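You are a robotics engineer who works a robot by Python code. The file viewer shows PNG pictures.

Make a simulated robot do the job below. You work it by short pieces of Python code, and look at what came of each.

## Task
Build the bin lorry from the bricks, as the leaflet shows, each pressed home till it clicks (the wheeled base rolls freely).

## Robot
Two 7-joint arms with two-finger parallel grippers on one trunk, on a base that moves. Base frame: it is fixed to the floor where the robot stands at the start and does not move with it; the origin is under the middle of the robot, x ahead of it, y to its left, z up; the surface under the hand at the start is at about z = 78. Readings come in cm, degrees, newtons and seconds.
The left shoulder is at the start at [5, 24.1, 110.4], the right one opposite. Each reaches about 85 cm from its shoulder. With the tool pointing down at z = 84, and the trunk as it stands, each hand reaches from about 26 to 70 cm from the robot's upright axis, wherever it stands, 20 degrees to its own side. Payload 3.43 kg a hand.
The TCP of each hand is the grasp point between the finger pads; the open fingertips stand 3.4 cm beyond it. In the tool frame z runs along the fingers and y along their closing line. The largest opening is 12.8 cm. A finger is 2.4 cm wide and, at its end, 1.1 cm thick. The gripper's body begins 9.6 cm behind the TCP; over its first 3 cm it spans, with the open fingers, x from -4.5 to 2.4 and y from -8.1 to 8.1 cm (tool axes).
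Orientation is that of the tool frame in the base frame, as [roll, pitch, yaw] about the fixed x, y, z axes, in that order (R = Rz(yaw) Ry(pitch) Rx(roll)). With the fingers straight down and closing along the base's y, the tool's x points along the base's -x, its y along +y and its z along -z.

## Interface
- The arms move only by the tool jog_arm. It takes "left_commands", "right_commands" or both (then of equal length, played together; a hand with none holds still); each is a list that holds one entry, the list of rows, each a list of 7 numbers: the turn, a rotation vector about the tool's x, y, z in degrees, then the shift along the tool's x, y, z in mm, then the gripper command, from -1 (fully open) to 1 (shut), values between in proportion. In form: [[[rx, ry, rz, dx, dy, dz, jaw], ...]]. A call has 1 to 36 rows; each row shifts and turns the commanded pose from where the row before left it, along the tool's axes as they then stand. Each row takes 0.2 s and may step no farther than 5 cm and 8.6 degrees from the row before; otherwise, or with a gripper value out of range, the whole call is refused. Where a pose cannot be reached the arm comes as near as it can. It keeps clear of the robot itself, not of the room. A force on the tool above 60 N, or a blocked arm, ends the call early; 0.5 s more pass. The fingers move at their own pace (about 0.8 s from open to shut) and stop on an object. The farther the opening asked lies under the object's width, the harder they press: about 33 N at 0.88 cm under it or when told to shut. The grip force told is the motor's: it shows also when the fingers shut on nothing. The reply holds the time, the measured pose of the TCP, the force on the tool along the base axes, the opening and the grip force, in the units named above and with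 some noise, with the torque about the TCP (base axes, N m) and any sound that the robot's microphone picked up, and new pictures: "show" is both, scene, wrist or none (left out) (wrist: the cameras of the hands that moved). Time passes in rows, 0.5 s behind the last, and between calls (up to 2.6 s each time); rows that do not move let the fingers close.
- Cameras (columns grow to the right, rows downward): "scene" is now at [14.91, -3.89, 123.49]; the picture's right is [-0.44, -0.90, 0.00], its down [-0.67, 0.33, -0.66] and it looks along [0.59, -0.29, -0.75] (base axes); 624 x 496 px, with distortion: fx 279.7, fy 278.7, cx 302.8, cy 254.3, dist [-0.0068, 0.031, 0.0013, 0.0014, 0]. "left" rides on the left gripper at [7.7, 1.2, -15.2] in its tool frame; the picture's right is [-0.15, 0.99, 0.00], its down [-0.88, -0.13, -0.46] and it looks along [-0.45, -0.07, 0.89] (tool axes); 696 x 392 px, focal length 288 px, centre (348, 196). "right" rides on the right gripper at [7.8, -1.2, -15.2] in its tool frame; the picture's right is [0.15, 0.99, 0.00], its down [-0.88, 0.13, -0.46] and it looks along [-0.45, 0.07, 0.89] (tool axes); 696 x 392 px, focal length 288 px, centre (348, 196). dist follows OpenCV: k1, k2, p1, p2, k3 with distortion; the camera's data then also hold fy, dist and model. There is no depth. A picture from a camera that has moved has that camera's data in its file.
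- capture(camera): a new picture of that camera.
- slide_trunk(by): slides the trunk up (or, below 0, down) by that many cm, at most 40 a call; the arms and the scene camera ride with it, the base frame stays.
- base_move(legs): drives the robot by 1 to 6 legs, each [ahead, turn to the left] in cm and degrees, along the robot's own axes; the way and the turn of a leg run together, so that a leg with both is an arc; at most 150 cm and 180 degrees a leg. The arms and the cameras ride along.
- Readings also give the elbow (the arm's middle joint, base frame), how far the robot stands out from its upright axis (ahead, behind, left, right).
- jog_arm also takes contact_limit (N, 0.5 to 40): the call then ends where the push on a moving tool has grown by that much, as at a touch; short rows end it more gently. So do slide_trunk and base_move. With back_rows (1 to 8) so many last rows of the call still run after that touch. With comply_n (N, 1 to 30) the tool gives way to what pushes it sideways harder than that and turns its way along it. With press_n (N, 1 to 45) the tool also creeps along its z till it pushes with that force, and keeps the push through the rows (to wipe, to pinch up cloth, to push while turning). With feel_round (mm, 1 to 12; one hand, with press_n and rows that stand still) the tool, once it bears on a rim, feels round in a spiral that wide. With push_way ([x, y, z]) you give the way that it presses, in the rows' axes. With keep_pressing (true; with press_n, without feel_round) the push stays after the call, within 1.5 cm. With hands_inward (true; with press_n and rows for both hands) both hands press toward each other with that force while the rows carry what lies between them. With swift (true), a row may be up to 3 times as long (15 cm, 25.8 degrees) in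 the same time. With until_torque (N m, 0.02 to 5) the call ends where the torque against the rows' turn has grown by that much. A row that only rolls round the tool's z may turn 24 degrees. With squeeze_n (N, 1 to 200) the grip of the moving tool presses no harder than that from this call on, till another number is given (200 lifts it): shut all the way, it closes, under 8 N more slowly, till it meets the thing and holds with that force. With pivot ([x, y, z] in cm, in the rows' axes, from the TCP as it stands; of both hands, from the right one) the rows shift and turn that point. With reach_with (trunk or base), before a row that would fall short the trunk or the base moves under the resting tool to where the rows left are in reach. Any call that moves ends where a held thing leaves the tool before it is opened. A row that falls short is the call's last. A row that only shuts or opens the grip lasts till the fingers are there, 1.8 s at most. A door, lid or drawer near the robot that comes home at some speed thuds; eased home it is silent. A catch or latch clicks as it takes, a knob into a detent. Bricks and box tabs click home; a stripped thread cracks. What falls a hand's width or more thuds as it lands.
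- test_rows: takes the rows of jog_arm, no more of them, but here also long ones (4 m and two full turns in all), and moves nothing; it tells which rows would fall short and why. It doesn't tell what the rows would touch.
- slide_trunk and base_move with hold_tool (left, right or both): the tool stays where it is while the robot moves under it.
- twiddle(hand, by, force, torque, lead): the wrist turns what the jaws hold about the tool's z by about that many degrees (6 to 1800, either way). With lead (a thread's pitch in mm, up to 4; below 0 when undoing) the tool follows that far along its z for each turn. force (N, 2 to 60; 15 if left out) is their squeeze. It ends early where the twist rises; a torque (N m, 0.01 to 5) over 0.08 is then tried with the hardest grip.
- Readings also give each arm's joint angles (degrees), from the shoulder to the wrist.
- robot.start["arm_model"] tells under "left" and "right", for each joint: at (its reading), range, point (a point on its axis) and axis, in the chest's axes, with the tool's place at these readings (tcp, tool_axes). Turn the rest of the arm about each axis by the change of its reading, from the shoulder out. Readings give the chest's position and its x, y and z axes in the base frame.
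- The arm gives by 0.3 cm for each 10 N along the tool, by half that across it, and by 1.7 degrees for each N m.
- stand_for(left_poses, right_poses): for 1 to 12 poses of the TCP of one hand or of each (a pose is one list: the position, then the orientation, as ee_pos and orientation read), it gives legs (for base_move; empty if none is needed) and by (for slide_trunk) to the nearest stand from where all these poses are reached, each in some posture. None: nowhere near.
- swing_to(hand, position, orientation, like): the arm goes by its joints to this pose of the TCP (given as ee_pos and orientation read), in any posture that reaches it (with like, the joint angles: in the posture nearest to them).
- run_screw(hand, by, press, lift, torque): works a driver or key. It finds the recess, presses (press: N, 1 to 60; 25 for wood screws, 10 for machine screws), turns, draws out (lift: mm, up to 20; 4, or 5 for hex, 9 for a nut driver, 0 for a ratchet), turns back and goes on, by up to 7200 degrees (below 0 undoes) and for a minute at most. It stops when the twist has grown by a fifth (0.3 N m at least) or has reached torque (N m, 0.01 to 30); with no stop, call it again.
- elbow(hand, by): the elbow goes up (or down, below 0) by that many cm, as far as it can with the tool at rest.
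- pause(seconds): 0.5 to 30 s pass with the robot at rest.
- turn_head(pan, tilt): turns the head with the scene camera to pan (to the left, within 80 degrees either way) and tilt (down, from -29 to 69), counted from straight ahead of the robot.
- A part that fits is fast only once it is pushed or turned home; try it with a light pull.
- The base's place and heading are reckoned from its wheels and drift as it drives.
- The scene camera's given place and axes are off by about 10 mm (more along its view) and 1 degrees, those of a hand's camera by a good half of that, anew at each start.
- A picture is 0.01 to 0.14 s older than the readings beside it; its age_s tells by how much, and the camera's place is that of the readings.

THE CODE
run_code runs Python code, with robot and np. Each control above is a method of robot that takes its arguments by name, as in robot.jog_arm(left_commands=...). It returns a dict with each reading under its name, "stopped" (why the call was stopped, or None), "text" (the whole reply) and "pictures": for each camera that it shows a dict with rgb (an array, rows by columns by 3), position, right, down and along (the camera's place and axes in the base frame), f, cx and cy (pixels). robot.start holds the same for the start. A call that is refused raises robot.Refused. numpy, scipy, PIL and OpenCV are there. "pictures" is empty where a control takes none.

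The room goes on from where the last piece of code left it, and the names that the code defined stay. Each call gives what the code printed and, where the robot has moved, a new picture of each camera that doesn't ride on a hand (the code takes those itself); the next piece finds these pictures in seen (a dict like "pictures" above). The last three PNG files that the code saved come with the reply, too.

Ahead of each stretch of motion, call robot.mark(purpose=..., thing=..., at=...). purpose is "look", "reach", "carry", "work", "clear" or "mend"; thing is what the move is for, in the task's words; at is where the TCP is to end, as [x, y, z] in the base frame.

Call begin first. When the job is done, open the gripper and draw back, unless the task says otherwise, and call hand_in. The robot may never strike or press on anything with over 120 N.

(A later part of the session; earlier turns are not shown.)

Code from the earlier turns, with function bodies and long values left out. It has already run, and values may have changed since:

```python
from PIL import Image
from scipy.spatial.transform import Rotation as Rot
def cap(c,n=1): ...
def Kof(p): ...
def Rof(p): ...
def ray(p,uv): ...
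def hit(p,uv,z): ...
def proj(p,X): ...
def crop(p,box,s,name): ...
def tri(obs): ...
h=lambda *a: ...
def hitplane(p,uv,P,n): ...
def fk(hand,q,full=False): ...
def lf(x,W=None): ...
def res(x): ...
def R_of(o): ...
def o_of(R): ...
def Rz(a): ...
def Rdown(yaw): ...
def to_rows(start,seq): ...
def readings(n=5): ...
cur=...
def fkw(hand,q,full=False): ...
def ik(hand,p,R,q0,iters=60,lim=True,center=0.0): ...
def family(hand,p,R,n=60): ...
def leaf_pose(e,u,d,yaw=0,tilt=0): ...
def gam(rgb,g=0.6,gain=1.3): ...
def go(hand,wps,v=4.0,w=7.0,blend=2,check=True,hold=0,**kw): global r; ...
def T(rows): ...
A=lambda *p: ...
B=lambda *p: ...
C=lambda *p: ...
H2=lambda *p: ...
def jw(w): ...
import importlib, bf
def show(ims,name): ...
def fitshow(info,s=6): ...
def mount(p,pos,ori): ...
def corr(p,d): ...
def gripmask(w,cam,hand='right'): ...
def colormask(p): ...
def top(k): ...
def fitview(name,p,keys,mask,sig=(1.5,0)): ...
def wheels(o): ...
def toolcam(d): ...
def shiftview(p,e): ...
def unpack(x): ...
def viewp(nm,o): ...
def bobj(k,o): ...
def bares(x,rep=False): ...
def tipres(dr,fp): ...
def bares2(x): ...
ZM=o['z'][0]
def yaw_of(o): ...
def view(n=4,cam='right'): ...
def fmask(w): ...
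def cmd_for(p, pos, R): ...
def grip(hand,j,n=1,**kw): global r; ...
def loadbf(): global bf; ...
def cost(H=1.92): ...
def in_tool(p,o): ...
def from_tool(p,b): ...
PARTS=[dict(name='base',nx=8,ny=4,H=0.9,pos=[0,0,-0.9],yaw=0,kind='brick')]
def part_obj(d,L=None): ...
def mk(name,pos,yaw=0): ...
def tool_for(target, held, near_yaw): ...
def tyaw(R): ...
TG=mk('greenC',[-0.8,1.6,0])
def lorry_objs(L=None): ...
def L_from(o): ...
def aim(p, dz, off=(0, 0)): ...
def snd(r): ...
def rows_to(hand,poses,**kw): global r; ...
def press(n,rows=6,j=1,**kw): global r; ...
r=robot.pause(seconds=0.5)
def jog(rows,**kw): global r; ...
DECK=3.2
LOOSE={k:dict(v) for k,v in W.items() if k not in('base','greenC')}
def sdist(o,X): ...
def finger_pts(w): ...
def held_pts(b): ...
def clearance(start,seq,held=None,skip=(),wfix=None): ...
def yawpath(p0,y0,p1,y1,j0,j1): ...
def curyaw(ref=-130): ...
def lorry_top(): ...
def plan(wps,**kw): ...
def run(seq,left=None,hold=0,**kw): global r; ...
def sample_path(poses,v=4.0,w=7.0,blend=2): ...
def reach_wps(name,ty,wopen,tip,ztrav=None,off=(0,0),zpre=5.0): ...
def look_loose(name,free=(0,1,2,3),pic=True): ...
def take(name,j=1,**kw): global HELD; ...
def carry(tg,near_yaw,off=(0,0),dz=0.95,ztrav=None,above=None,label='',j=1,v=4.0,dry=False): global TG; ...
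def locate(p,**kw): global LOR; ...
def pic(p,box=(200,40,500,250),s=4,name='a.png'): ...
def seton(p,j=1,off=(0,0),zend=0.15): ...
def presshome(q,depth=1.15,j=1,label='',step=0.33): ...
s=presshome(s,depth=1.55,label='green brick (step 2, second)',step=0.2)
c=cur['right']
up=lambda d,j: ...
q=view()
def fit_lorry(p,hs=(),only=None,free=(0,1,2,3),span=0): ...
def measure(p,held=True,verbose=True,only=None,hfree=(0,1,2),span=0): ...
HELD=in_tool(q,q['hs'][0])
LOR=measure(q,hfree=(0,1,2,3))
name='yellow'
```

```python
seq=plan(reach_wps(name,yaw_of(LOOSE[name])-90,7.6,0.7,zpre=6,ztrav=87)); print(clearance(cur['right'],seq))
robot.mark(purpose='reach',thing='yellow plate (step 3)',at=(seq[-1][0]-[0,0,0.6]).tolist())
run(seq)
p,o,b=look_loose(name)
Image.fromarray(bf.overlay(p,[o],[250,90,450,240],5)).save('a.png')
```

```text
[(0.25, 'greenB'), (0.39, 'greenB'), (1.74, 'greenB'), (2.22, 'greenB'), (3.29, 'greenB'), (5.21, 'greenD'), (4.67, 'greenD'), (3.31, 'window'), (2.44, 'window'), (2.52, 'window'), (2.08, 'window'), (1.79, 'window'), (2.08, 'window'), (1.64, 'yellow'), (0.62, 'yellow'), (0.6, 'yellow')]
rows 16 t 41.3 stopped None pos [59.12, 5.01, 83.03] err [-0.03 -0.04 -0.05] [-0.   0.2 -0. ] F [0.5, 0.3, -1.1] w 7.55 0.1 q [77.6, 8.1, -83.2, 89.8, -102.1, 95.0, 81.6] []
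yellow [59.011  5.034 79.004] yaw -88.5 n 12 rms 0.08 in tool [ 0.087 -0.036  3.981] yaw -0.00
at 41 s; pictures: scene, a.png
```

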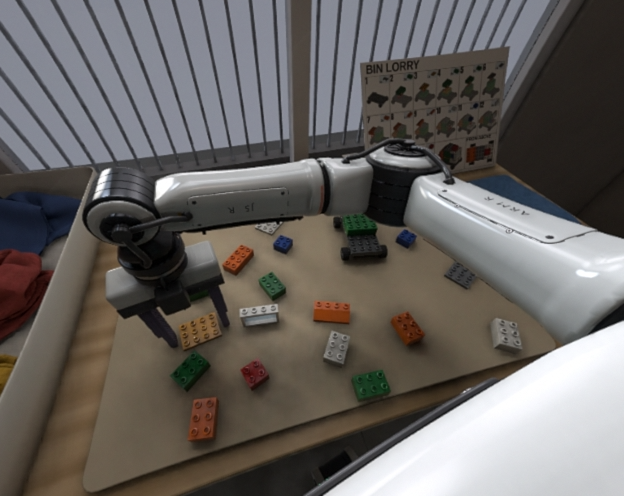

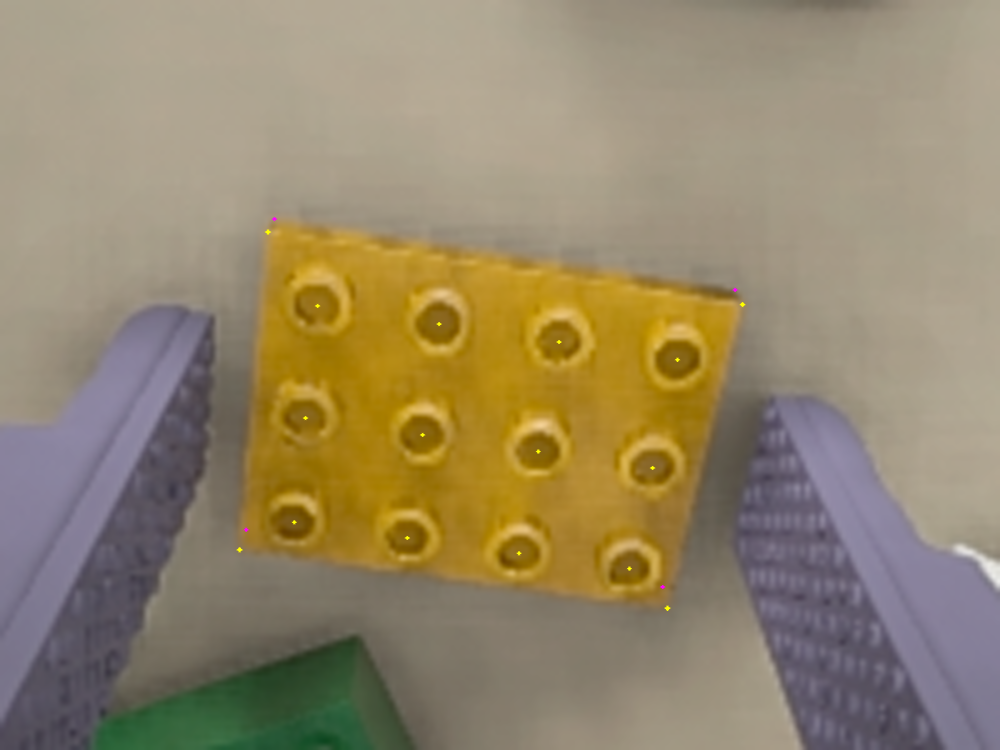

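```python
c=cur['right']
rows_to('right',[(c[0]-[0,0,d],c[1],jw(7.0)) for d in(0.35,0.6,0.75)])
p,o,b=look_loose(name)
```

```text
t 42.3 stopped None pos [59.12, 4.96, 82.59] [179.9, 0.1, 1.7] F [-0.3, 0.6, 9.3] M [-0.32, 0.0, 0.0] w 7.06 []
yellow [59.099  4.93  78.998] yaw -88.3 n 12 rms 0.08 in tool [-0.015 -0.069  3.588] yaw -0.10
at 42 s; pictures: scene
```

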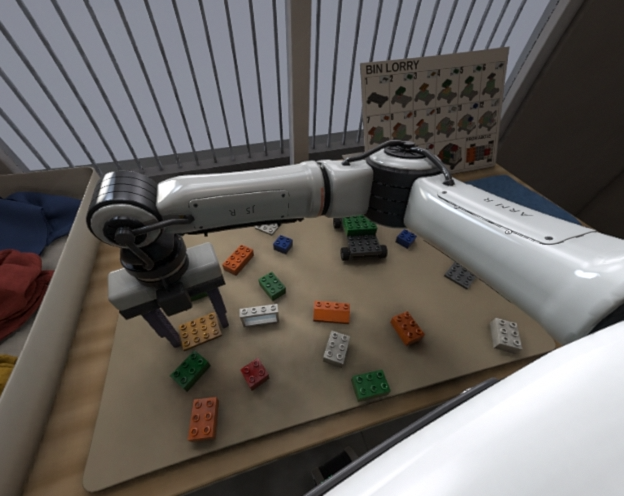

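```python
TIPZ=3.59
rows_to('right',[(c[0]-[0,0,0.27],c[1],jw(7.0))])
p,o,b=look_loose(name)
if b['t'][2]<3.78:
    p=take(name)
    Image.fromarray(bf.overlay(p,[from_tool(p,HELD)],[250,90,450,240],5)).save('a.png')
```

```text
t 42.8 stopped None pos [59.14, 5.05, 82.66] [179.9, 0.2, 1.6] F [0.5, -0.3, -0.3] M [-0.01, -0.01, -0.01] w 7.03 []
yellow [59.122  4.908 79.108] yaw -88.4 n 12 rms 0.10 in tool [-0.016 -0.081  3.615] yaw 0.06
grip 44.1 None [59.13, 5.06, 82.69] F [0.8, 0.3, -0.5] w 6.27 33.1 []
yellow [59.174  4.825 79.13 ] yaw -88.1 n 12 rms 0.07 in tool [0.042 0.019 3.622] yaw -0.25
at 44 s; pictures: scene, a.png
```

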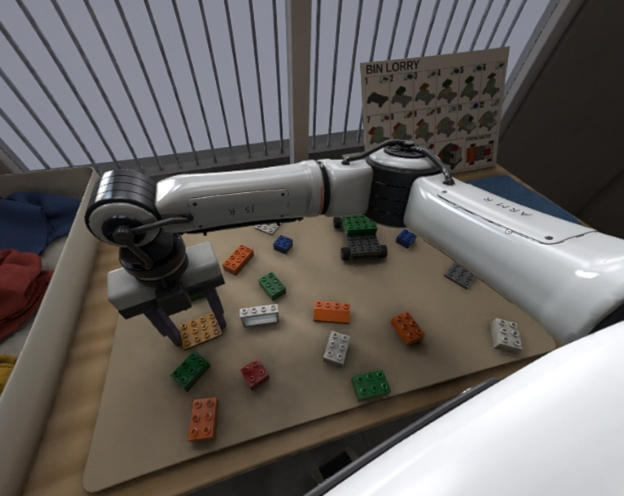

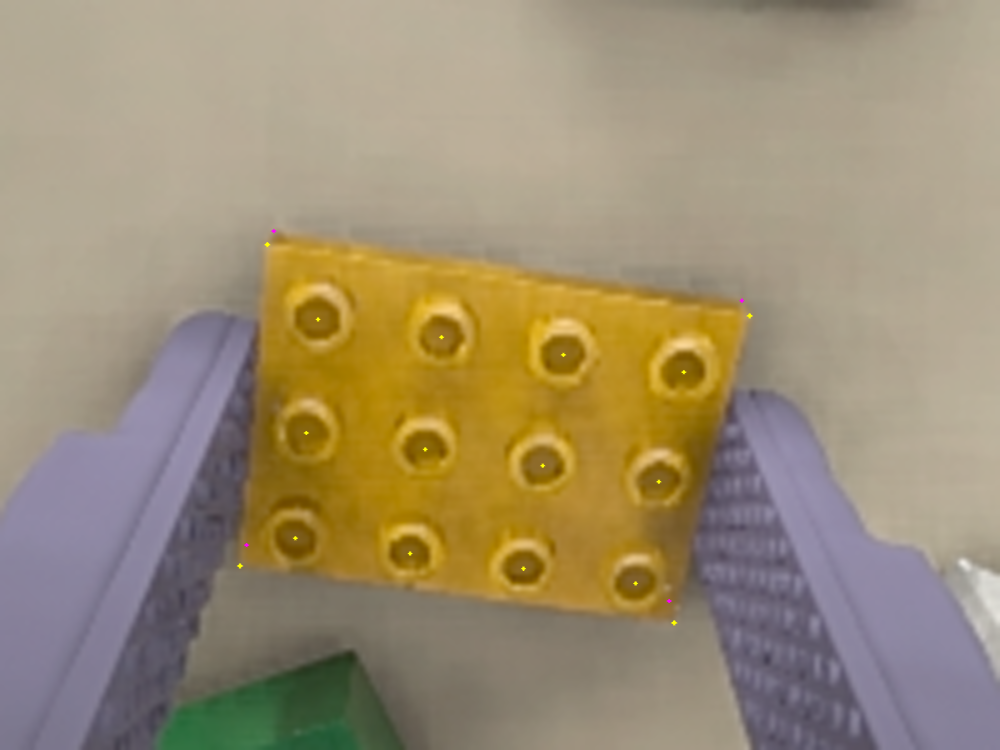

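```python
_fp=finger_pts
def finger_pts(w): return _fp(w)+[0,0,TIPZ-3.4]
p=carry(mk('yellow',[-0.8,0,1.92],90),-199,label='yellow plate (step 3)',ztrav=86.2)
pic(p,(220,20,480,280),4)
```

```text
14 [(1.56, 'greenE'), (1.66, 'greenE')] (-0.03, 'window') [(1.63, 'greenB'), (1.46, 'greenC'), (0.82, 'greenC'), (0.49, 'greenB')]
rows 15 t 47.3 stopped None pos [68.12, -31.61, 88.69] err [0.02 0.02 0.02] [-0.1 -0.2  0.1] F [-0.2, 0.1, 0.5] w 6.27 33.0 q [79.2, 56.9, -72.5, 91.3, -95.8, 98.4, 54.7] []
held n 12 rms 0.07 in tool [0.042 0.015 3.622] (was [0.042 0.019 3.622] )
lorry moved [0.244 0.025 0.03 ] n 16 rms 0.12 sd [0.005 0.003 0.029 0.011] at [ 67.141 -31.351  82.211] yaw 161.57
held - seat (lorry frame) [-0.209  0.056  0.839] yaw -0.16
held n 12 rms 0.07 in tool [0.042 0.015 3.622] (was [0.042 0.019 3.622] )
lorry moved [-0. -0.  0.] n 16 rms 0.12 sd [0.005 0.003 0.028 0.011] at [ 67.142 -31.351  82.211] yaw 161.57
held - seat (lorry frame) [-0.209  0.056  0.839] yaw -0.16
at 47 s; pictures: scene, a.png
```

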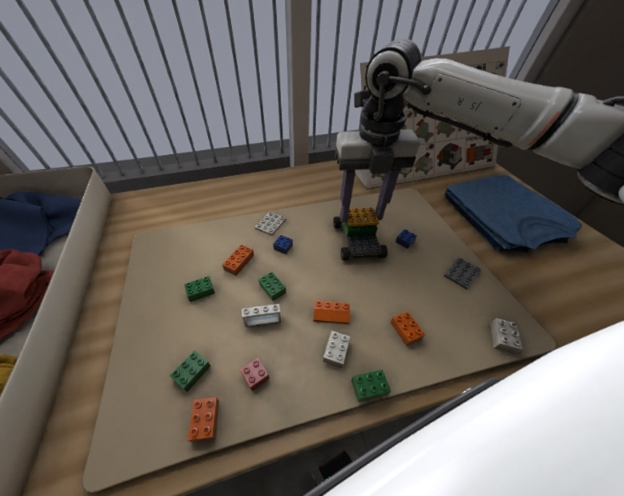

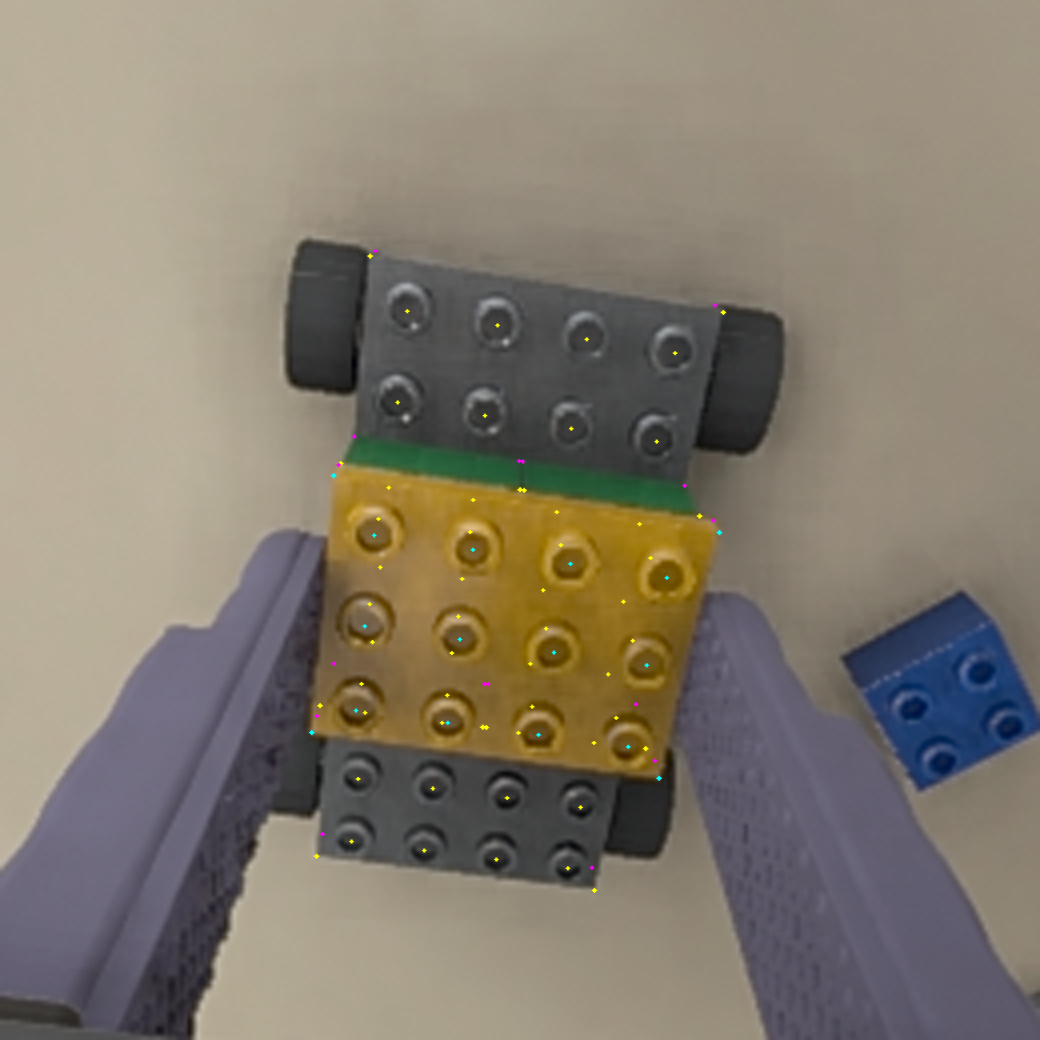

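```python
sc=view(6,'scene')
oo,x,info=bf.fit(sc,[LOOSE['window']],ss=2,margin=1,sig=(2,1,0)); print('window moved',x,oo[0]['t'],yaw_of(oo[0])); LOOSE['window']=oo[0]
for k in ('greenE','greenF','greenD','red'):
    oo,x,info=bf.fit(sc,[LOOSE[k]],ss=2,margin=2); print(k,x[:3])
crop(sc,(170,260,310,350),8,'b.png')
q=seton(p)
assert np.abs(q['e'][:2]).max()<0.08 and q['e'][2]<0.45
s=presshome(q,depth=1.25,label='yellow plate (step 3)')
pic(s,(220,20,480,280),4)
```

```text
window moved [-0.138 -0.303  0.17   0.     0.     0.   ] [56.864 -5.536 78.981] 74.80554320926409
greenE [ 0.02   0.013 -0.516]
greenF [0.029 0.017 0.373]
greenD [0.085 0.028 0.098]
red [-0.014  0.014  0.226]
t 48.2 stopped None pos [67.93, -31.49, 88.24] [-180.0, -0.2, -19.0] F [-0.5, -0.5, 4.9] M [-0.06, -0.01, -0.01] w 6.27 []
held n 12 rms 0.06 in tool [0.034 0.016 3.642] (was [0.042 0.019 3.622] )
lorry moved [-0.101  0.048  0.015] n 16 rms 0.07 sd [0.004 0.002 0.026 0.01 ] at [ 67.222 -31.429  82.226] yaw 161.25
held - seat (lorry frame) [0.003 0.012 0.371] yaw 0.10
t 49.6 stopped None pos [68.13, -31.6, 88.12] [-179.8, -1.1, -19.0] F [-0.9, -1.8, 29.4] M [-0.14, 0.1, 0.02] w 6.27 []
held n 12 rms 0.06 in tool [0.031 0.018 3.647] (was [0.042 0.019 3.622] )
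lorry moved [-0.213 -0.155 -0.08 ] n 16 rms 0.12 sd [0.005 0.003 0.028 0.011] at [ 67.393 -31.272  82.131] yaw 161.18
held - seat (lorry frame) [-0.019  0.009  0.314] yaw 0.06
at 50 s; pictures: scene, b.png, a.png
```

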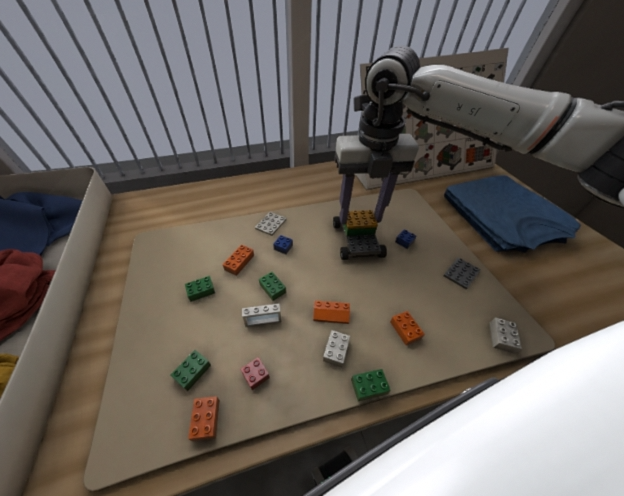

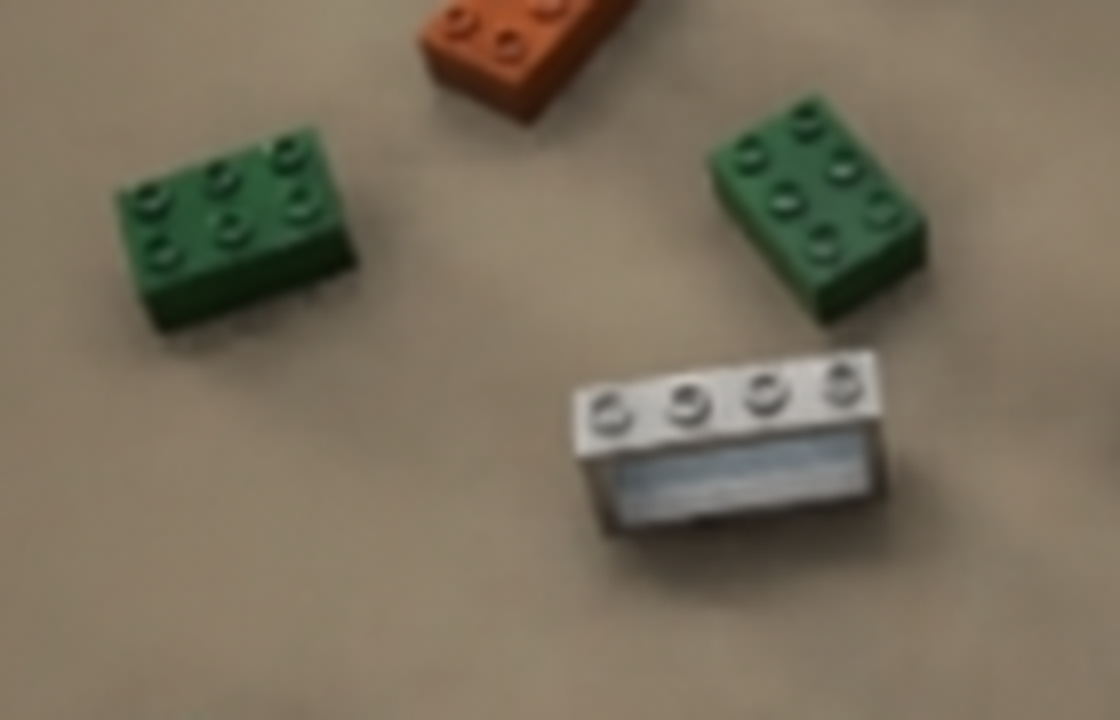

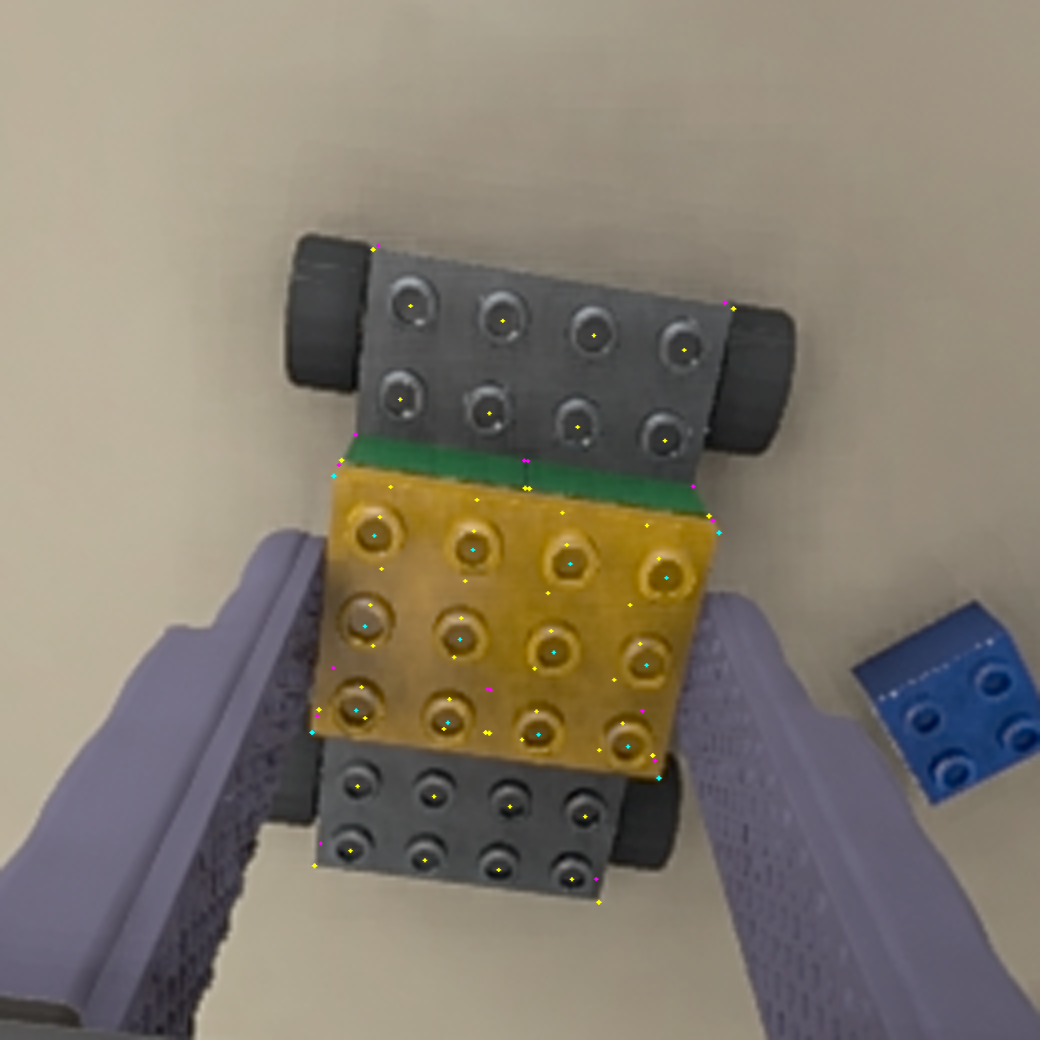

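```python
def presshome(q,depth=1.15,j=1,label='',step=0.33,tilt=None,pivz=None,meas=True):
    c=cur['right']; robot.mark(purpose='work',thing=label+': press home',at=(q['pt']-[0,0,0.33]).tolist())
    d=depth+q['z0']; n=max(1,int(np.ceil(d/step)))
    # the arm leans under load; lean against it about the brick
    if tilt is None: tilt=np.array([0.32,0.95,0])*0.55*d
    piv=c[0]+c[1]@[0,0,pivz or HELD['t'][2]]; ps=[]
    for k in range(1,n+1):
        R=Rot.from_rotvec(np.radians(tilt)*k/n).as_matrix(); ps.append((piv+R@(c[0]-piv)-[0,0,d*k/n],R@c[1],j))
    rows_to('right',ps); click='click' in r['text']
    s=view()
    if meas: measure(s,hfree=(0,1,2,3))
    s['z0']=-depth; s['click']=click; s['rest']=q.get('rest',(c[0]-[0,0,q['z0']],c[1]))
    print('lean',np.degrees(Rot.from_matrix(s['Rt']@Rdown(tyaw(s['Rt'])).T).as_rotvec())); return s
lean=np.degrees(Rot.from_matrix(s['Rt']@Rdown(tyaw(s['Rt'])).T).as_rotvec()); print(lean)
s['rest']=(cur['right'][0]+[0,0,1.25],cur['right'][1])
s=presshome(s,depth=1.85,label='yellow plate (step 3)',step=0.2,tilt=-lean*1.15)
```

```text
[-0.046 -1.111  0.003]
t 51.0 stopped None pos [68.16, -31.64, 87.7] [179.7, 0.2, -19.1] F [-2.1, -5.3, 32.4] M [-0.1, 0.0, 0.09] w 6.28 ['heard: click']
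held n 12 rms 0.06 in tool [0.025 0.02  3.581] (was [0.042 0.019 3.622] )
lorry moved [-0.198 -0.004  0.014] n 16 rms 0.09 sd [0.004 0.002 0.026 0.01 ] at [ 67.331 -31.41   82.225] yaw 161.13
held - seat (lorry frame) [-0.013  0.006 -0.004] yaw 0.02
lean [-0.242  0.204  0.   ]
at 51 s; pictures: scene
```

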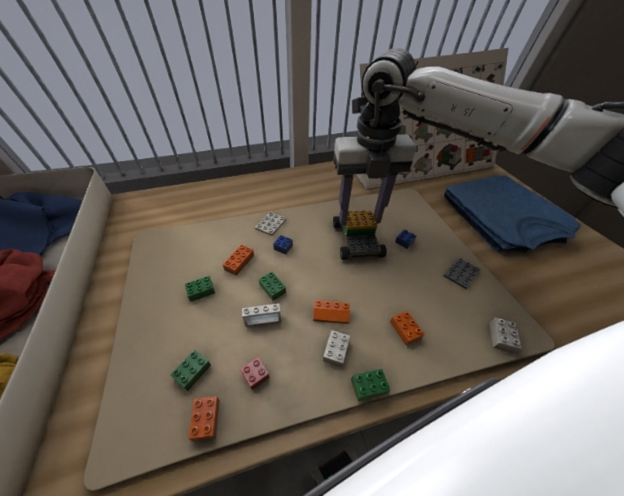

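```python
def release_seq(s,wopen,j=1):
    c=cur['right']; rp,rR=s['rest']
    mid=(c[0]+rp)/2; Rm=c[1]@Rot.from_rotvec(Rot.from_matrix(c[1].T@rR).as_rotvec()/2).as_matrix()
    return [(mid,Rm,j),(rp,rR,j),(rp,rR,jw(wopen))]
def reach_wps(name,ty,wopen,tip,start,zhi,zpre,off=(0,0)):
    o=LOOSE[name]; c=start; tp=np.r_[o['t'][:2]+(o['R']@[off[0],off[1],0])[:2],ZM+tip+TIPZ]
    z0=max(c[0][2]+1.5,zhi+TIPZ); p0=np.r_[c[0][:2],z0]; wps=[(p0,c[1],c[2],2.5)]
    d=np.linalg.norm(tp[:2]-p0[:2]); y0=(tyaw(c[1])+130+180)%360-180-130
    z1=max(ZM+TIPZ+zpre,min(z0,z0-0.6*(d-12))); p1=np.r_[tp[:2],z1]; n=5
    for k in range(1,n+1):
        t=k/n; q=p0*(1-t)+p1*t; q[2]=z0+(z1-z0)*np.clip((t*d-11)/max(d-11,1e-3),0,1)
        wps.append((q,Rdown(y0+(ty-y0)*t),c[2]+(jw(wopen)-c[2])*t))
    if z1>ZM+TIPZ+zpre+0.5: wps.append((np.r_[tp[:2],ZM+TIPZ+zpre],Rdown(ty),jw(wopen),3.5))
    wps.append((tp,Rdown(ty),jw(wopen),1.7))
    return wps
def reach(name,ty,wopen,tip,label,rel=None,off=(0,0),minfinal=0.25,dry=False):
    pre=rel or []; start=pre[-1] if pre else cur['right']
    for extra in (0,1,2,3,4):
        wps=reach_wps(name,ty,wopen,tip,start,lorry_top()+2.0+extra*.5,4.5+extra,off); seq=sample_path([start]+wps,4.0,7.5,1.6)
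        cl=clearance(start,seq)
        trav=[c for c,s_,in zip(cl,seq) if np.linalg.norm(s_[0][:2]-start[0][:2])>0.6 and np.linalg.norm(s_[0][:2]-seq[-1][0][:2])>0.4]
        if min(trav)[0]>1.2: break
    print('extra',extra,'travel',min(trav),'start',cl[:3],'end',cl[-4:])
    if dry: return pre+seq
    assert min(trav)[0]>1.2 and min(cl[-4:])[0]>minfinal
    if pre:
        robot.mark(purpose='clear',thing=TG.get('label',TG['name']),at=wps[0][0].tolist()); run(pre+seq[:2]); seq=seq[2:]
    robot.mark(purpose='reach',thing=label,at=seq[-1][0].tolist())
    run(seq)
    return look_loose(name)
def carry(tg,near_yaw,off=(0,0),dz=0.95,label='',j=1,v=4.0,dry=False,over=None,minfinal=0.25,wfix=None):
    global TG
    TG=tg; TG['label']=label; T=part_obj(TG); tp,tR=tool_for(T,HELD,near_yaw); ty=(tyaw(tR)-near_yaw+180)%360-180+near_yaw
    tR=Rdown(ty); tp=T['t']-tR@HELD['t']; hp=tp+LOR['R']@[off[0],off[1],dz]
    c=cur['right']; hz=max(HELD['t'][2],TIPZ); y0=curyaw()
    ap=hp+LOR['R']@np.r_[over if over is not None else (0,0),0]
    for extra in (0,1,2,3,4,5):
        zt=max(lorry_top()+1.5+0.4*extra+hz,hp[2]+1.0); d=np.linalg.norm(ap[:2]-c[0][:2])
        z0=max(ZM+hz+4.2+extra,zt-0.5*max(0,d-13)+extra); z0=min(z0,zt+extra*.5)
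        p0=np.r_[c[0][:2],z0]; p1=np.r_[ap[:2],zt]; n=5; wps=[(p0,c[1],j,3.0)]
        for k in range(1,n+1):
            t=k/n; q=p0*(1-t)+p1*t; q[2]=z0+(zt-z0)*min(1,t*d/max(d-12,3)); wps.append((q,Rdown(y0+(ty-y0)*t),j))
        if zt-hp[2]>3.5: wps.append((np.r_[ap[:2],hp[2]+2.0],tR,j,2.2))
        wps.append((hp,tR,j,1.2))
        seq=plan(wps,v=v); cl=clearance(c,seq,HELD,wfix=wfix or r['right_gripper_width'])
        trav=[k for k,s_,in zip(cl,seq) if np.linalg.norm(s_[0][:2]-c[0][:2])>0.6 and np.linalg.norm(s_[0][:2]-ap[:2])>0.4 and np.linalg.norm(s_[0][:2]-hp[:2])>1.5]
        if min(trav)[0]>1.1: break
    print('extra',extra,'rows',len(seq),'travel',min(trav),'start',cl[:2],'end',cl[-6:])
    if dry: return seq
    assert min(trav)[0]>1.1 and min(cl[-6:])[0]>minfinal
    robot.mark(purpose='carry',thing=label,at=tp.tolist())
    run(seq,hold=1)
    p=view(); locate(p); return p
def locate(p,**kw):
    global LOR
    L=measure(p,**kw)
    if L is not None and p['il']['rms']<0.25: LOR=dict(t=np.r_[L['t'][:2],ZM+DECK],R=L['R'])
def done(s):
    global LOR
    PARTS.append(TG); LOR=dict(t=np.r_[s['L']['t'][:2]+(s['L']['R']@[0.15,0,0])[:2],ZM+DECK],R=s['L']['R'])
TG['label']='yellow plate (step 3)'; done(s)
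name='greenD'
p,o,b=reach(name,yaw_of(LOOSE[name])-90,5.9,0.7,'green brick (step 4, first)',rel=release_seq(s,7.4))
assert abs(b['t'][0])<0.4 and abs(b['t'][1])<0.4
p=take(name)
```

```text
extra 0 travel (1.63, 'yellow') start [(0.41, 'greenC'), (0.48, 'yellow'), (1.63, 'yellow')] end [(1.55, 'window'), (0.63, 'greenD'), (0.55, 'greenD'), (0.55, 'greenD')]
rows 5 t 53.0 stopped None pos [67.89, -31.3, 90.23] err [ 0.03 -0.04  0.01] [-0.2  0.3 -0.1] F [0.5, -0.4, 0.5] w 7.37 0.1 q [80.7, 56.2, -71.6, 91.4, -95.0, 101.1, 54.3] []
rows 20 t 57.6 stopped None pos [62.57, -9.36, 83.08] err [ 0.12  0.01 -0.19] [-0.1  0.2  0. ] F [0.0, -0.6, 0.6] w 5.94 0.1 q [76.8, 32.0, -80.9, 100.9, -100.4, 94.3, -33.2] []
greenD [62.677 -9.46  79.005] yaw 13.6 n 6 rms 0.07 in tool [0.095 0.12  4.019] yaw -0.09
grip 58.8 None [62.58, -9.36, 83.09] F [0.1, 0.4, -0.6] w 4.65 32.8 []
greenD [62.605 -9.514 78.953] yaw 13.6 n 6 rms 0.08 in tool [0.067 0.038 4.081] yaw -0.03
at 59 s; pictures: scene
```

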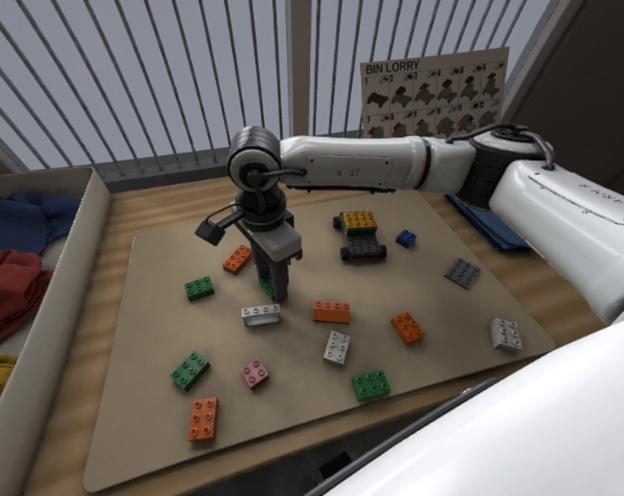

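```python
def place(tg,near_yaw,label,depth=1.15,box=(200,40,500,250),**kw):
    global p,q,s
    p=carry(tg,near_yaw,label=label,**kw)
    assert p['il']['rms']<0.25 and p['il']['n']>=4 and np.abs(p['e'][:2]-kw.get('off',(0,0))).max()<0.6 and abs(p['ey'])<2
    q=seton(p)
    assert np.abs(q['e'][:2]).max()<0.09 and q['e'][2]<0.45
    s=presshome(q,depth=depth,label=label); pic(s,box); print('CLICK',s['click'])
place(mk('greenD',[-0.8,1.6,2.56]),-109,'green brick (step 4, first)')
```

```text
extra 0 rows 11 travel (1.49, 'yellow') start [(1.63, 'window'), (1.97, 'window')] end [(4.5, 'yellow'), (1.69, 'yellow'), (1.49, 'yellow'), (1.35, 'yellow'), (0.8, 'yellow'), (0.49, 'yellow')]
rows 12 t 61.4 stopped None pos [67.4, -33.22, 89.79] err [ 0.03 -0.03  0.02] [-0.   0.2 -0.1] F [0.4, -0.4, 0.1] w 4.65 32.8 q [80.5, 59.2, -72.5, 91.7, -94.4, 99.7, -36.9] []
held n 6 rms 0.11 in tool [0.068 0.038 4.081] (was [0.067 0.038 4.081] )
lorry moved [-0.184 -0.145  0.173] n 20 rms 0.13 sd [0.003 0.003 0.029 0.011] at [ 67.41  -31.284  82.354] yaw 161.48
held - seat (lorry frame) [0.047 0.196 0.84 ] yaw -0.21
t 62.4 stopped None pos [67.66, -32.95, 89.38] [-179.8, -0.2, 71.1] F [0.7, 1.3, 5.5] M [-0.01, 0.06, -0.04] w 4.65 []
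held n 6 rms 0.10 in tool [0.083 0.036 4.051] (was [0.067 0.038 4.081] )
lorry moved [-0.061  0.134  0.038] n 19 rms 0.11 sd [0.003 0.004 0.032 0.012] at [ 67.425 -31.43   82.22 ] yaw 161.40
held - seat (lorry frame) [ 0.014 -0.124  0.452] yaw -0.17
Traceback (most recent call last):
  File "code55", line 9, in <module>
    place(mk('greenD',[-0.8,1.6,2.56]),-109,'green brick (step 4, first)')
    ~~~~~^^^^^^^^^^^^^^^^^^^^^^^^^^^^^^^^^^^^^^^^^^^^^^^^^^^^^^^^^^^^^^^^^
  File "code55", line 7, in place
    assert np.abs(q['e'][:2]).max()<0.09 and q['e'][2]<0.45
           ^^^^^^^^^^^^^^^^^^^^^^^^^^^^^^^^^^^^^^^^^^^^^^^^
AssertionError
at 63 s; pictures: scene
```

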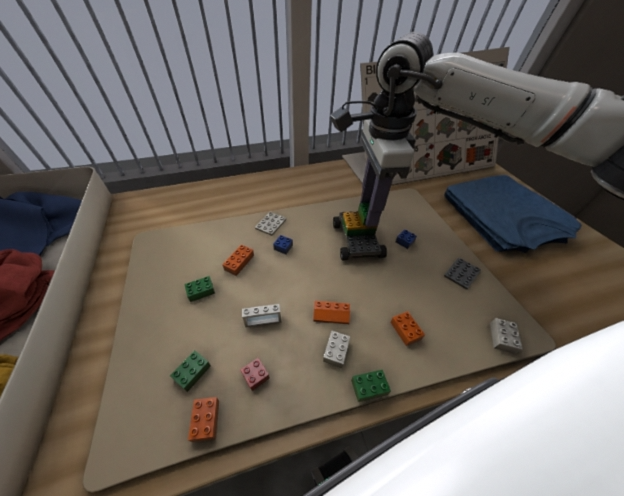

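```python
def reseat(q,j=1,gain=0.85,zend=0.15):
    c=cur['right']; d=-q['L']['R']@np.r_[q['e'][:2],0]*gain; R=Rz(-q['ey']*gain)@c[1]; z=q['z0']
    rows_to('right',[(c[0]+[0,0,0.5-z],c[1],j),(c[0]+d+[0,0,0.5-z],R,j),(c[0]+d+[0,0,0.33-z],R,j),(c[0]+d+[0,0,zend-z],R,j)])
    s=view(); measure(s,hfree=(0,1,2,3)); s['z0']=zend; return s
q=reseat(q)
assert np.abs(q['e'][:2]).max()<0.08 and q['e'][2]<0.42
s=presshome(q,label=TG['label']); pic(s); print(s['click'])
```

```text
t 63.9 stopped None pos [67.47, -33.22, 89.38] [-179.8, -0.2, 71.6] F [-0.4, -0.4, 5.2] M [0.06, 0.03, -0.02] w 4.65 []
held n 6 rms 0.11 in tool [0.083 0.038 4.051] (was [0.067 0.038 4.081] )
lorry moved [0.056 0.078 0.04 ] n 20 rms 0.12 sd [0.003 0.003 0.033 0.012] at [ 67.332 -31.34   82.221] yaw 161.40
held - seat (lorry frame) [0.022 0.101 0.447] yaw 0.24
Traceback (most recent call last):
  File "code56", line 7, in <module>
    assert np.abs(q['e'][:2]).max()<0.08 and q['e'][2]<0.42
           ^^^^^^^^^^^^^^^^^^^^^^^^^^^^^^^^^^^^^^^^^^^^^^^^
AssertionError
at 64 s; pictures: scene
```

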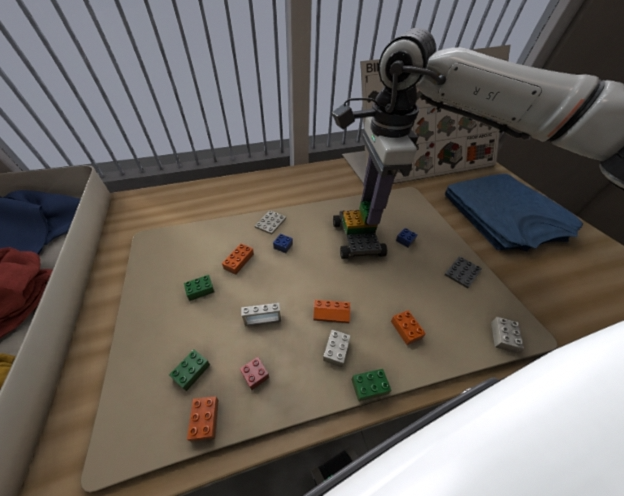

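```python
def slidein(q,j=1,gain=0.8):
    c=cur['right']; d=-q['L']['R']@np.r_[q['e'][:2],0]*gain; R=Rz(-q['ey']*0.4)@c[1]
    rows_to('right',[(c[0]+d*.5,R,j),(c[0]+d,R,j)])
    s=view(); measure(s,hfree=(0,1,2,3)); s['z0']=q['z0']; return s
q=slidein(q)
assert np.abs(q['e'][:2]).max()<0.08 and q['e'][2]<0.42
s=presshome(q,label=TG['label']); pic(s); print(s['click'])
```

```text
t 64.6 stopped None pos [67.5, -33.21, 89.38] [-179.8, -0.1, 71.5] F [-1.4, -0.7, 5.1] M [-0.03, 0.01, 0.0] w 4.65 []
held n 6 rms 0.10 in tool [0.081 0.037 4.055] (was [0.067 0.038 4.081] )
lorry moved [0.007 0.181 0.129] n 20 rms 0.13 sd [0.003 0.004 0.032 0.012] at [ 67.345 -31.453  82.31 ] yaw 161.50
held - seat (lorry frame) [0.017 0.09  0.446] yaw 0.23
Traceback (most recent call last):
  File "code57", line 7, in <module>
    assert np.abs(q['e'][:2]).max()<0.08 and q['e'][2]<0.42
           ^^^^^^^^^^^^^^^^^^^^^^^^^^^^^^^^^^^^^^^^^^^^^^^^
AssertionError
at 65 s; pictures: scene
```

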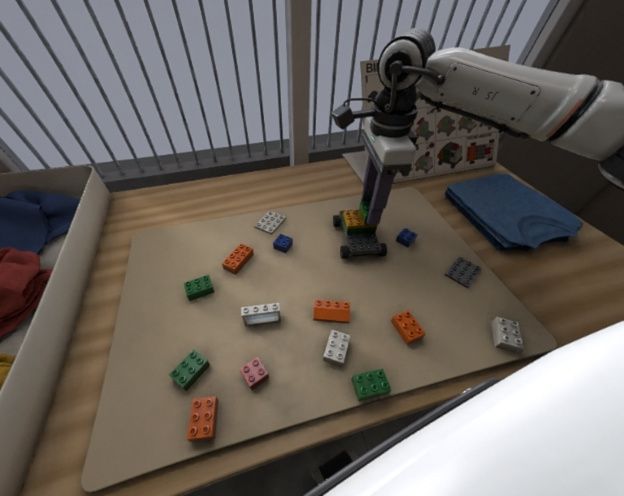

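```python
q=slidein(q,gain=1.7)
assert np.abs(q['e'][:2]).max()<0.08 and q['e'][2]<0.42
s=presshome(q,label=TG['label']); pic(s); print(s['click'])
```

```text
t 65.1 stopped None pos [67.45, -33.15, 89.21] [-179.8, 0.2, 71.4] F [-0.8, -1.5, 3.8] M [-0.02, 0.03, 0.0] w 4.65 []
held n 6 rms 0.10 in tool [0.082 0.038 4.054] (was [0.067 0.038 4.081] )
lorry moved [-0.019  0.048  0.041] n 19 rms 0.11 sd [0.003 0.003 0.031 0.012] at [ 67.413 -31.335  82.223] yaw 161.50
held - seat (lorry frame) [-0.019 -0.029  0.347] yaw 0.13
t 66.1 stopped None pos [67.48, -32.98, 88.81] [179.9, 0.2, 71.3] F [-1.9, -5.3, 23.4] M [-0.05, 0.19, 0.05] w 4.65 ['heard: click']
held n 6 rms 0.09 in tool [0.083 0.038 4.052] (was [0.067 0.038 4.081] )
lorry moved [0.056 0.079 0.1  ] n 19 rms 0.12 sd [0.003 0.004 0.031 0.014] at [ 67.332 -31.341  82.281] yaw 161.62
held - seat (lorry frame) [-0.018 -0.025  0.019] yaw -0.08
lean [ 0.015  0.178 -0.   ]
True
at 66 s; pictures: scene, a.png
```

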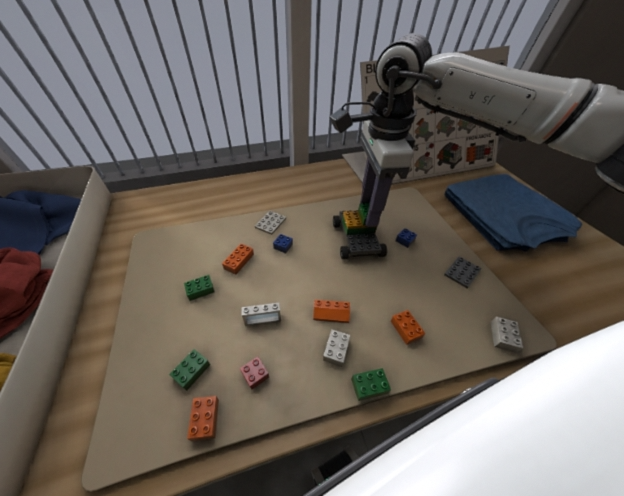

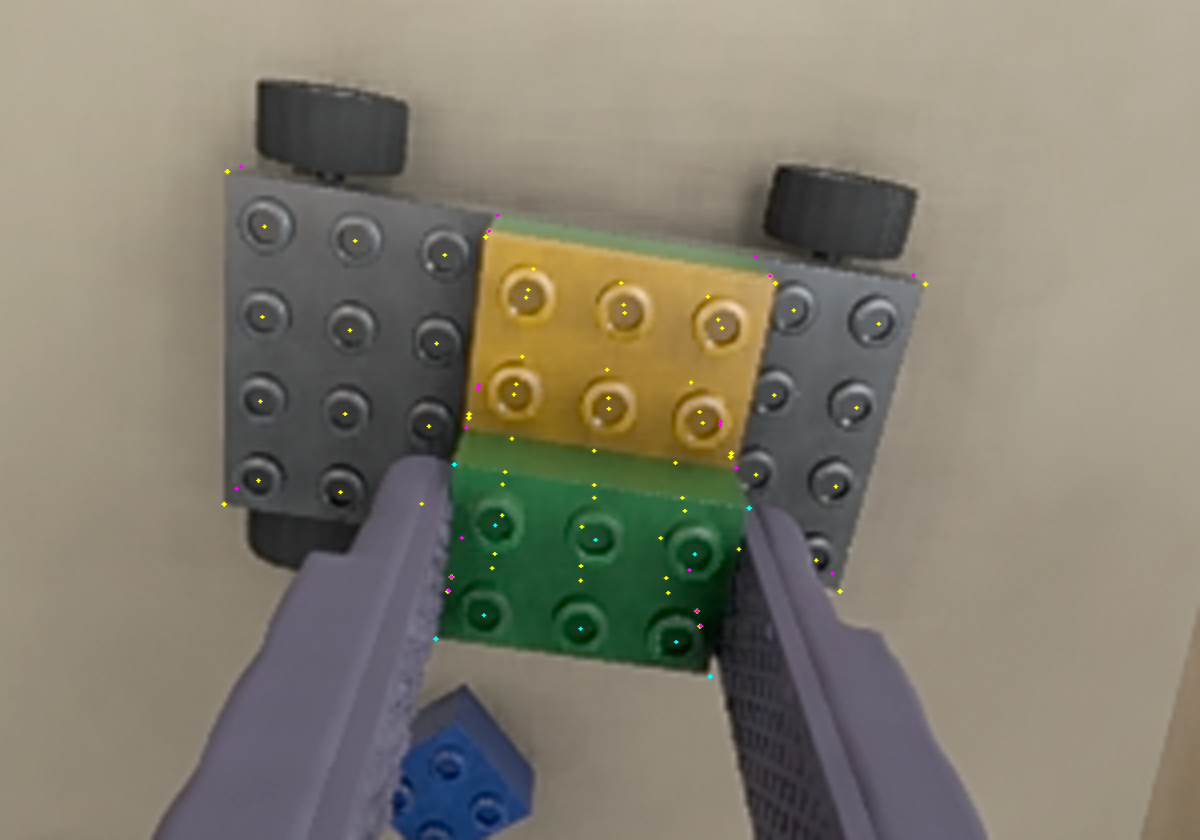

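```python
def presshome(q,depth=1.15,j=1,label='',step=0.33,tilt=None,pivz=None,meas=True,side=0.16):
    c=cur['right']; robot.mark(purpose='work',thing=label+': press home',at=(q['pt']-[0,0,0.33]).tolist())
    d=depth+q['z0']; n=max(1,int(np.ceil(d/step))); ax=np.array([0.32,0.95,0])
    if tilt is None: tilt=ax*0.55*d
    piv=c[0]+c[1]@[0,0,pivz or HELD['t'][2]]; ps=[]
    for k in range(1,n+1):
        R=Rot.from_rotvec(np.radians(tilt)*k/n).as_matrix(); ps.append((piv+R@(c[0]-piv)-(np.array([0,0,d])+ax*side*d)*k/n,R@c[1],j))
    rows_to('right',ps); click='click' in r['text']
    s=view()
    if meas: measure(s,hfree=(0,1,2,3))
    s['z0']=-depth; s['click']=click; s['rest']=q.get('rest',(c[0]-[0,0,q['z0']],c[1]))
    print('lean',np.degrees(Rot.from_matrix(s['Rt']@Rdown(tyaw(s['Rt'])).T).as_rotvec())); return s
def slidein(q,j=1,allow=0.12):
    c=cur['right']; e=q['e']; d=-q['L']['R']@[0,e[1]+np.sign(e[1])*allow,0]; R=Rz(-q['ey']*0.4)@c[1]
    rows_to('right',[(c[0]+d*.5,R,j),(c[0]+d,R,j)])
    s=view(); measure(s,hfree=(0,1,2,3)); s['z0']=q['z0']; return s
def inlead(q): return np.abs(q['e'][:2]).max()<0.075 and q['e'][2]<0.41
def place(tg,near_yaw,label,depth=1.15,box=(200,40,500,250),**kw):
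    global p,q,s
    p=carry(tg,near_yaw,label=label,**kw)
    assert p['il']['rms']<0.25 and p['il']['n']>=4 and np.abs(p['e'][:2]-kw.get('off',(0,0))).max()<0.7 and abs(p['ey'])<2
    q=seton(p,zend=0.2)
    if not inlead(q) and abs(q['e'][0])<0.05 and abs(q['e'][1])<0.2 and q['e'][2]<0.55 and abs(q['e'][1])>0.04: q=slidein(q)
    pic(q,box); assert inlead(q)
    s=presshome(q,depth=depth,label=label); pic(s,box); print('CLICK',s['click'])
done(s)
name='greenF'
p,o,b=reach(name,yaw_of(LOOSE[name])-90,6.0,0.8,'green brick (step 4, second)',rel=release_seq(s,6.0))
assert abs(b['t'][0])<0.4 and abs(b['t'][1])<0.4
p=take(name)
place(mk(name,[-0.8,-1.6,2.56]),-109,'green brick (step 4, second)',off=(0,-0.35),over=(0,-0.3),minfinal=0.2)
```

```text
extra 0 travel (1.33, 'greenD') start [(0.52, 'greenD'), (0.55, 'greenD'), (1.33, 'greenD')] end [(1.92, 'greenF'), (0.73, 'greenF'), (0.6, 'greenF'), (0.6, 'greenF')]
rows 5 t 68.0 stopped None pos [67.71, -32.59, 91.62] err [ 0.14  0.08 -0.03] [-0.1  0.3  0. ] F [0.2, -0.3, 0.5] w 6.07 0.0 q [85.1, 58.2, -74.6, 91.1, -92.5, 101.5, -35.8] []
rows 13 t 70.8 stopped None pos [67.57, 3.49, 83.19] err [ 0.11  0.03 -0.18] [-0.  -0.  -0.2] F [0.9, -0.3, -0.7] w 6.07 0.0 q [79.7, 6.1, -81.3, 71.3, -102.1, 93.8, 66.0] []
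greenF [67.43   3.403 79.05 ] yaw -89.0 n 6 rms 0.07 in tool [ 0.081 -0.003  4.151] yaw -0.18
grip 72.2 None [67.57, 3.48, 83.2] F [0.5, -1.1, -0.1] w 4.64 33.2 []
greenF [67.416  3.369 79.038] yaw -89.1 n 6 rms 0.05 in tool [0.066 0.026 4.169] yaw -0.03
extra 0 rows 15 travel (2.64, 'orange4') start [(2.68, 'orange4'), (2.62, 'orange4')] end [(4.27, 'yellow'), (3.21, 'greenD'), (1.41, 'greenD'), (0.54, 'greenD'), (0.43, 'greenD'), (0.39, 'greenD')]
rows 16 t 75.6 stopped None pos [68.47, -29.73, 89.69] err [-0.05  0.02 -0.17] [ 0.   0.3 -0.1] F [0.9, 0.7, -0.4] w 4.64 32.8 q [82.7, 54.1, -74.5, 90.4, -94.2, 99.8, -33.2] []
held n 6 rms 0.08 in tool [0.069 0.037 4.169] (was [0.066 0.026 4.169] )
lorry moved [-0.177 -0.147  0.243] n 11 rms 0.36 sd [0.006 0.011 0.077 0.021] at [ 67.403 -31.21   82.425] yaw 162.03
held - seat (lorry frame) [ 0.146 -0.176  0.487] yaw -0.77
Traceback (most recent call last):
  File "code59", line 32, in <module>
    place(mk(name,[-0.8,-1.6,2.56]),-109,'green brick (step 4, second)',off=(0,-0.35),over=(0,-0.3),minfinal=0.2)
    ~~~~~^^^^^^^^^^^^^^^^^^^^^^^^^^^^^^^^^^^^^^^^^^^^^^^^^^^^^^^^^^^^^^^^^^^^^^^^^^^^^^^^^^^^^^^^^^^^^^^^^^^^^^^^
  File "code59", line 22, in place
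    assert p['il']['rms']<0.25 and p['il']['n']>=4 and np.abs(p['e'][:2]-kw.get('off',(0,0))).max()<0.7 and abs(p['ey'])<2
           ^^^^^^^^^^^^^^^^^^^^^^^^^^^^^^^^^^^^^^^^^^^^^^^^^^^^^^^^^^^^^^^^^^^^^^^^^^^^^^^^^^^^^^^^^^^^^^^^^^^^^^^^^^^^^^^
AssertionError
at 76 s; pictures: scene
```

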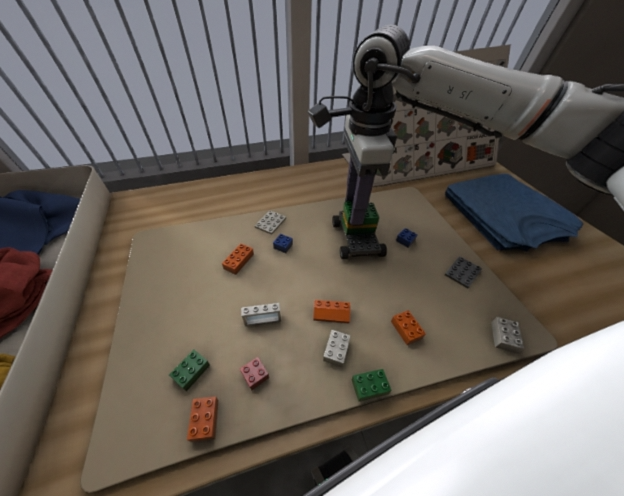

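```python
il=p['il']; print(np.c_[il['uv'],il['e'],il['SD']],il['names']); pic(p)
```

```text
[[407.96  159.458   0.685   0.948   0.11 ]
 [310.289 146.391  -0.793   0.      0.147]
 [289.263 143.677  -0.143  -0.167   0.119]
 [268.676 140.631  -0.119  -0.028   0.115]
 [267.82  159.651   0.299   0.179   0.116]
 [365.862 218.326  -0.21   -0.105   0.124]
 [361.973 236.905  -0.103  -0.242   0.136]
 [343.273 215.332   0.037   0.056   0.121]
 [340.429 234.124  -0.156  -0.105   0.155]
 [320.61  212.538   0.128  -0.011   0.121]
 [317.821 231.259   0.641   0.089   0.134]] ['base', 'base', 'base', 'base', 'base', 'greenD', 'greenD', 'greenD', 'greenD', 'greenD', 'greenD']
at 76 s; pictures: a.png
```

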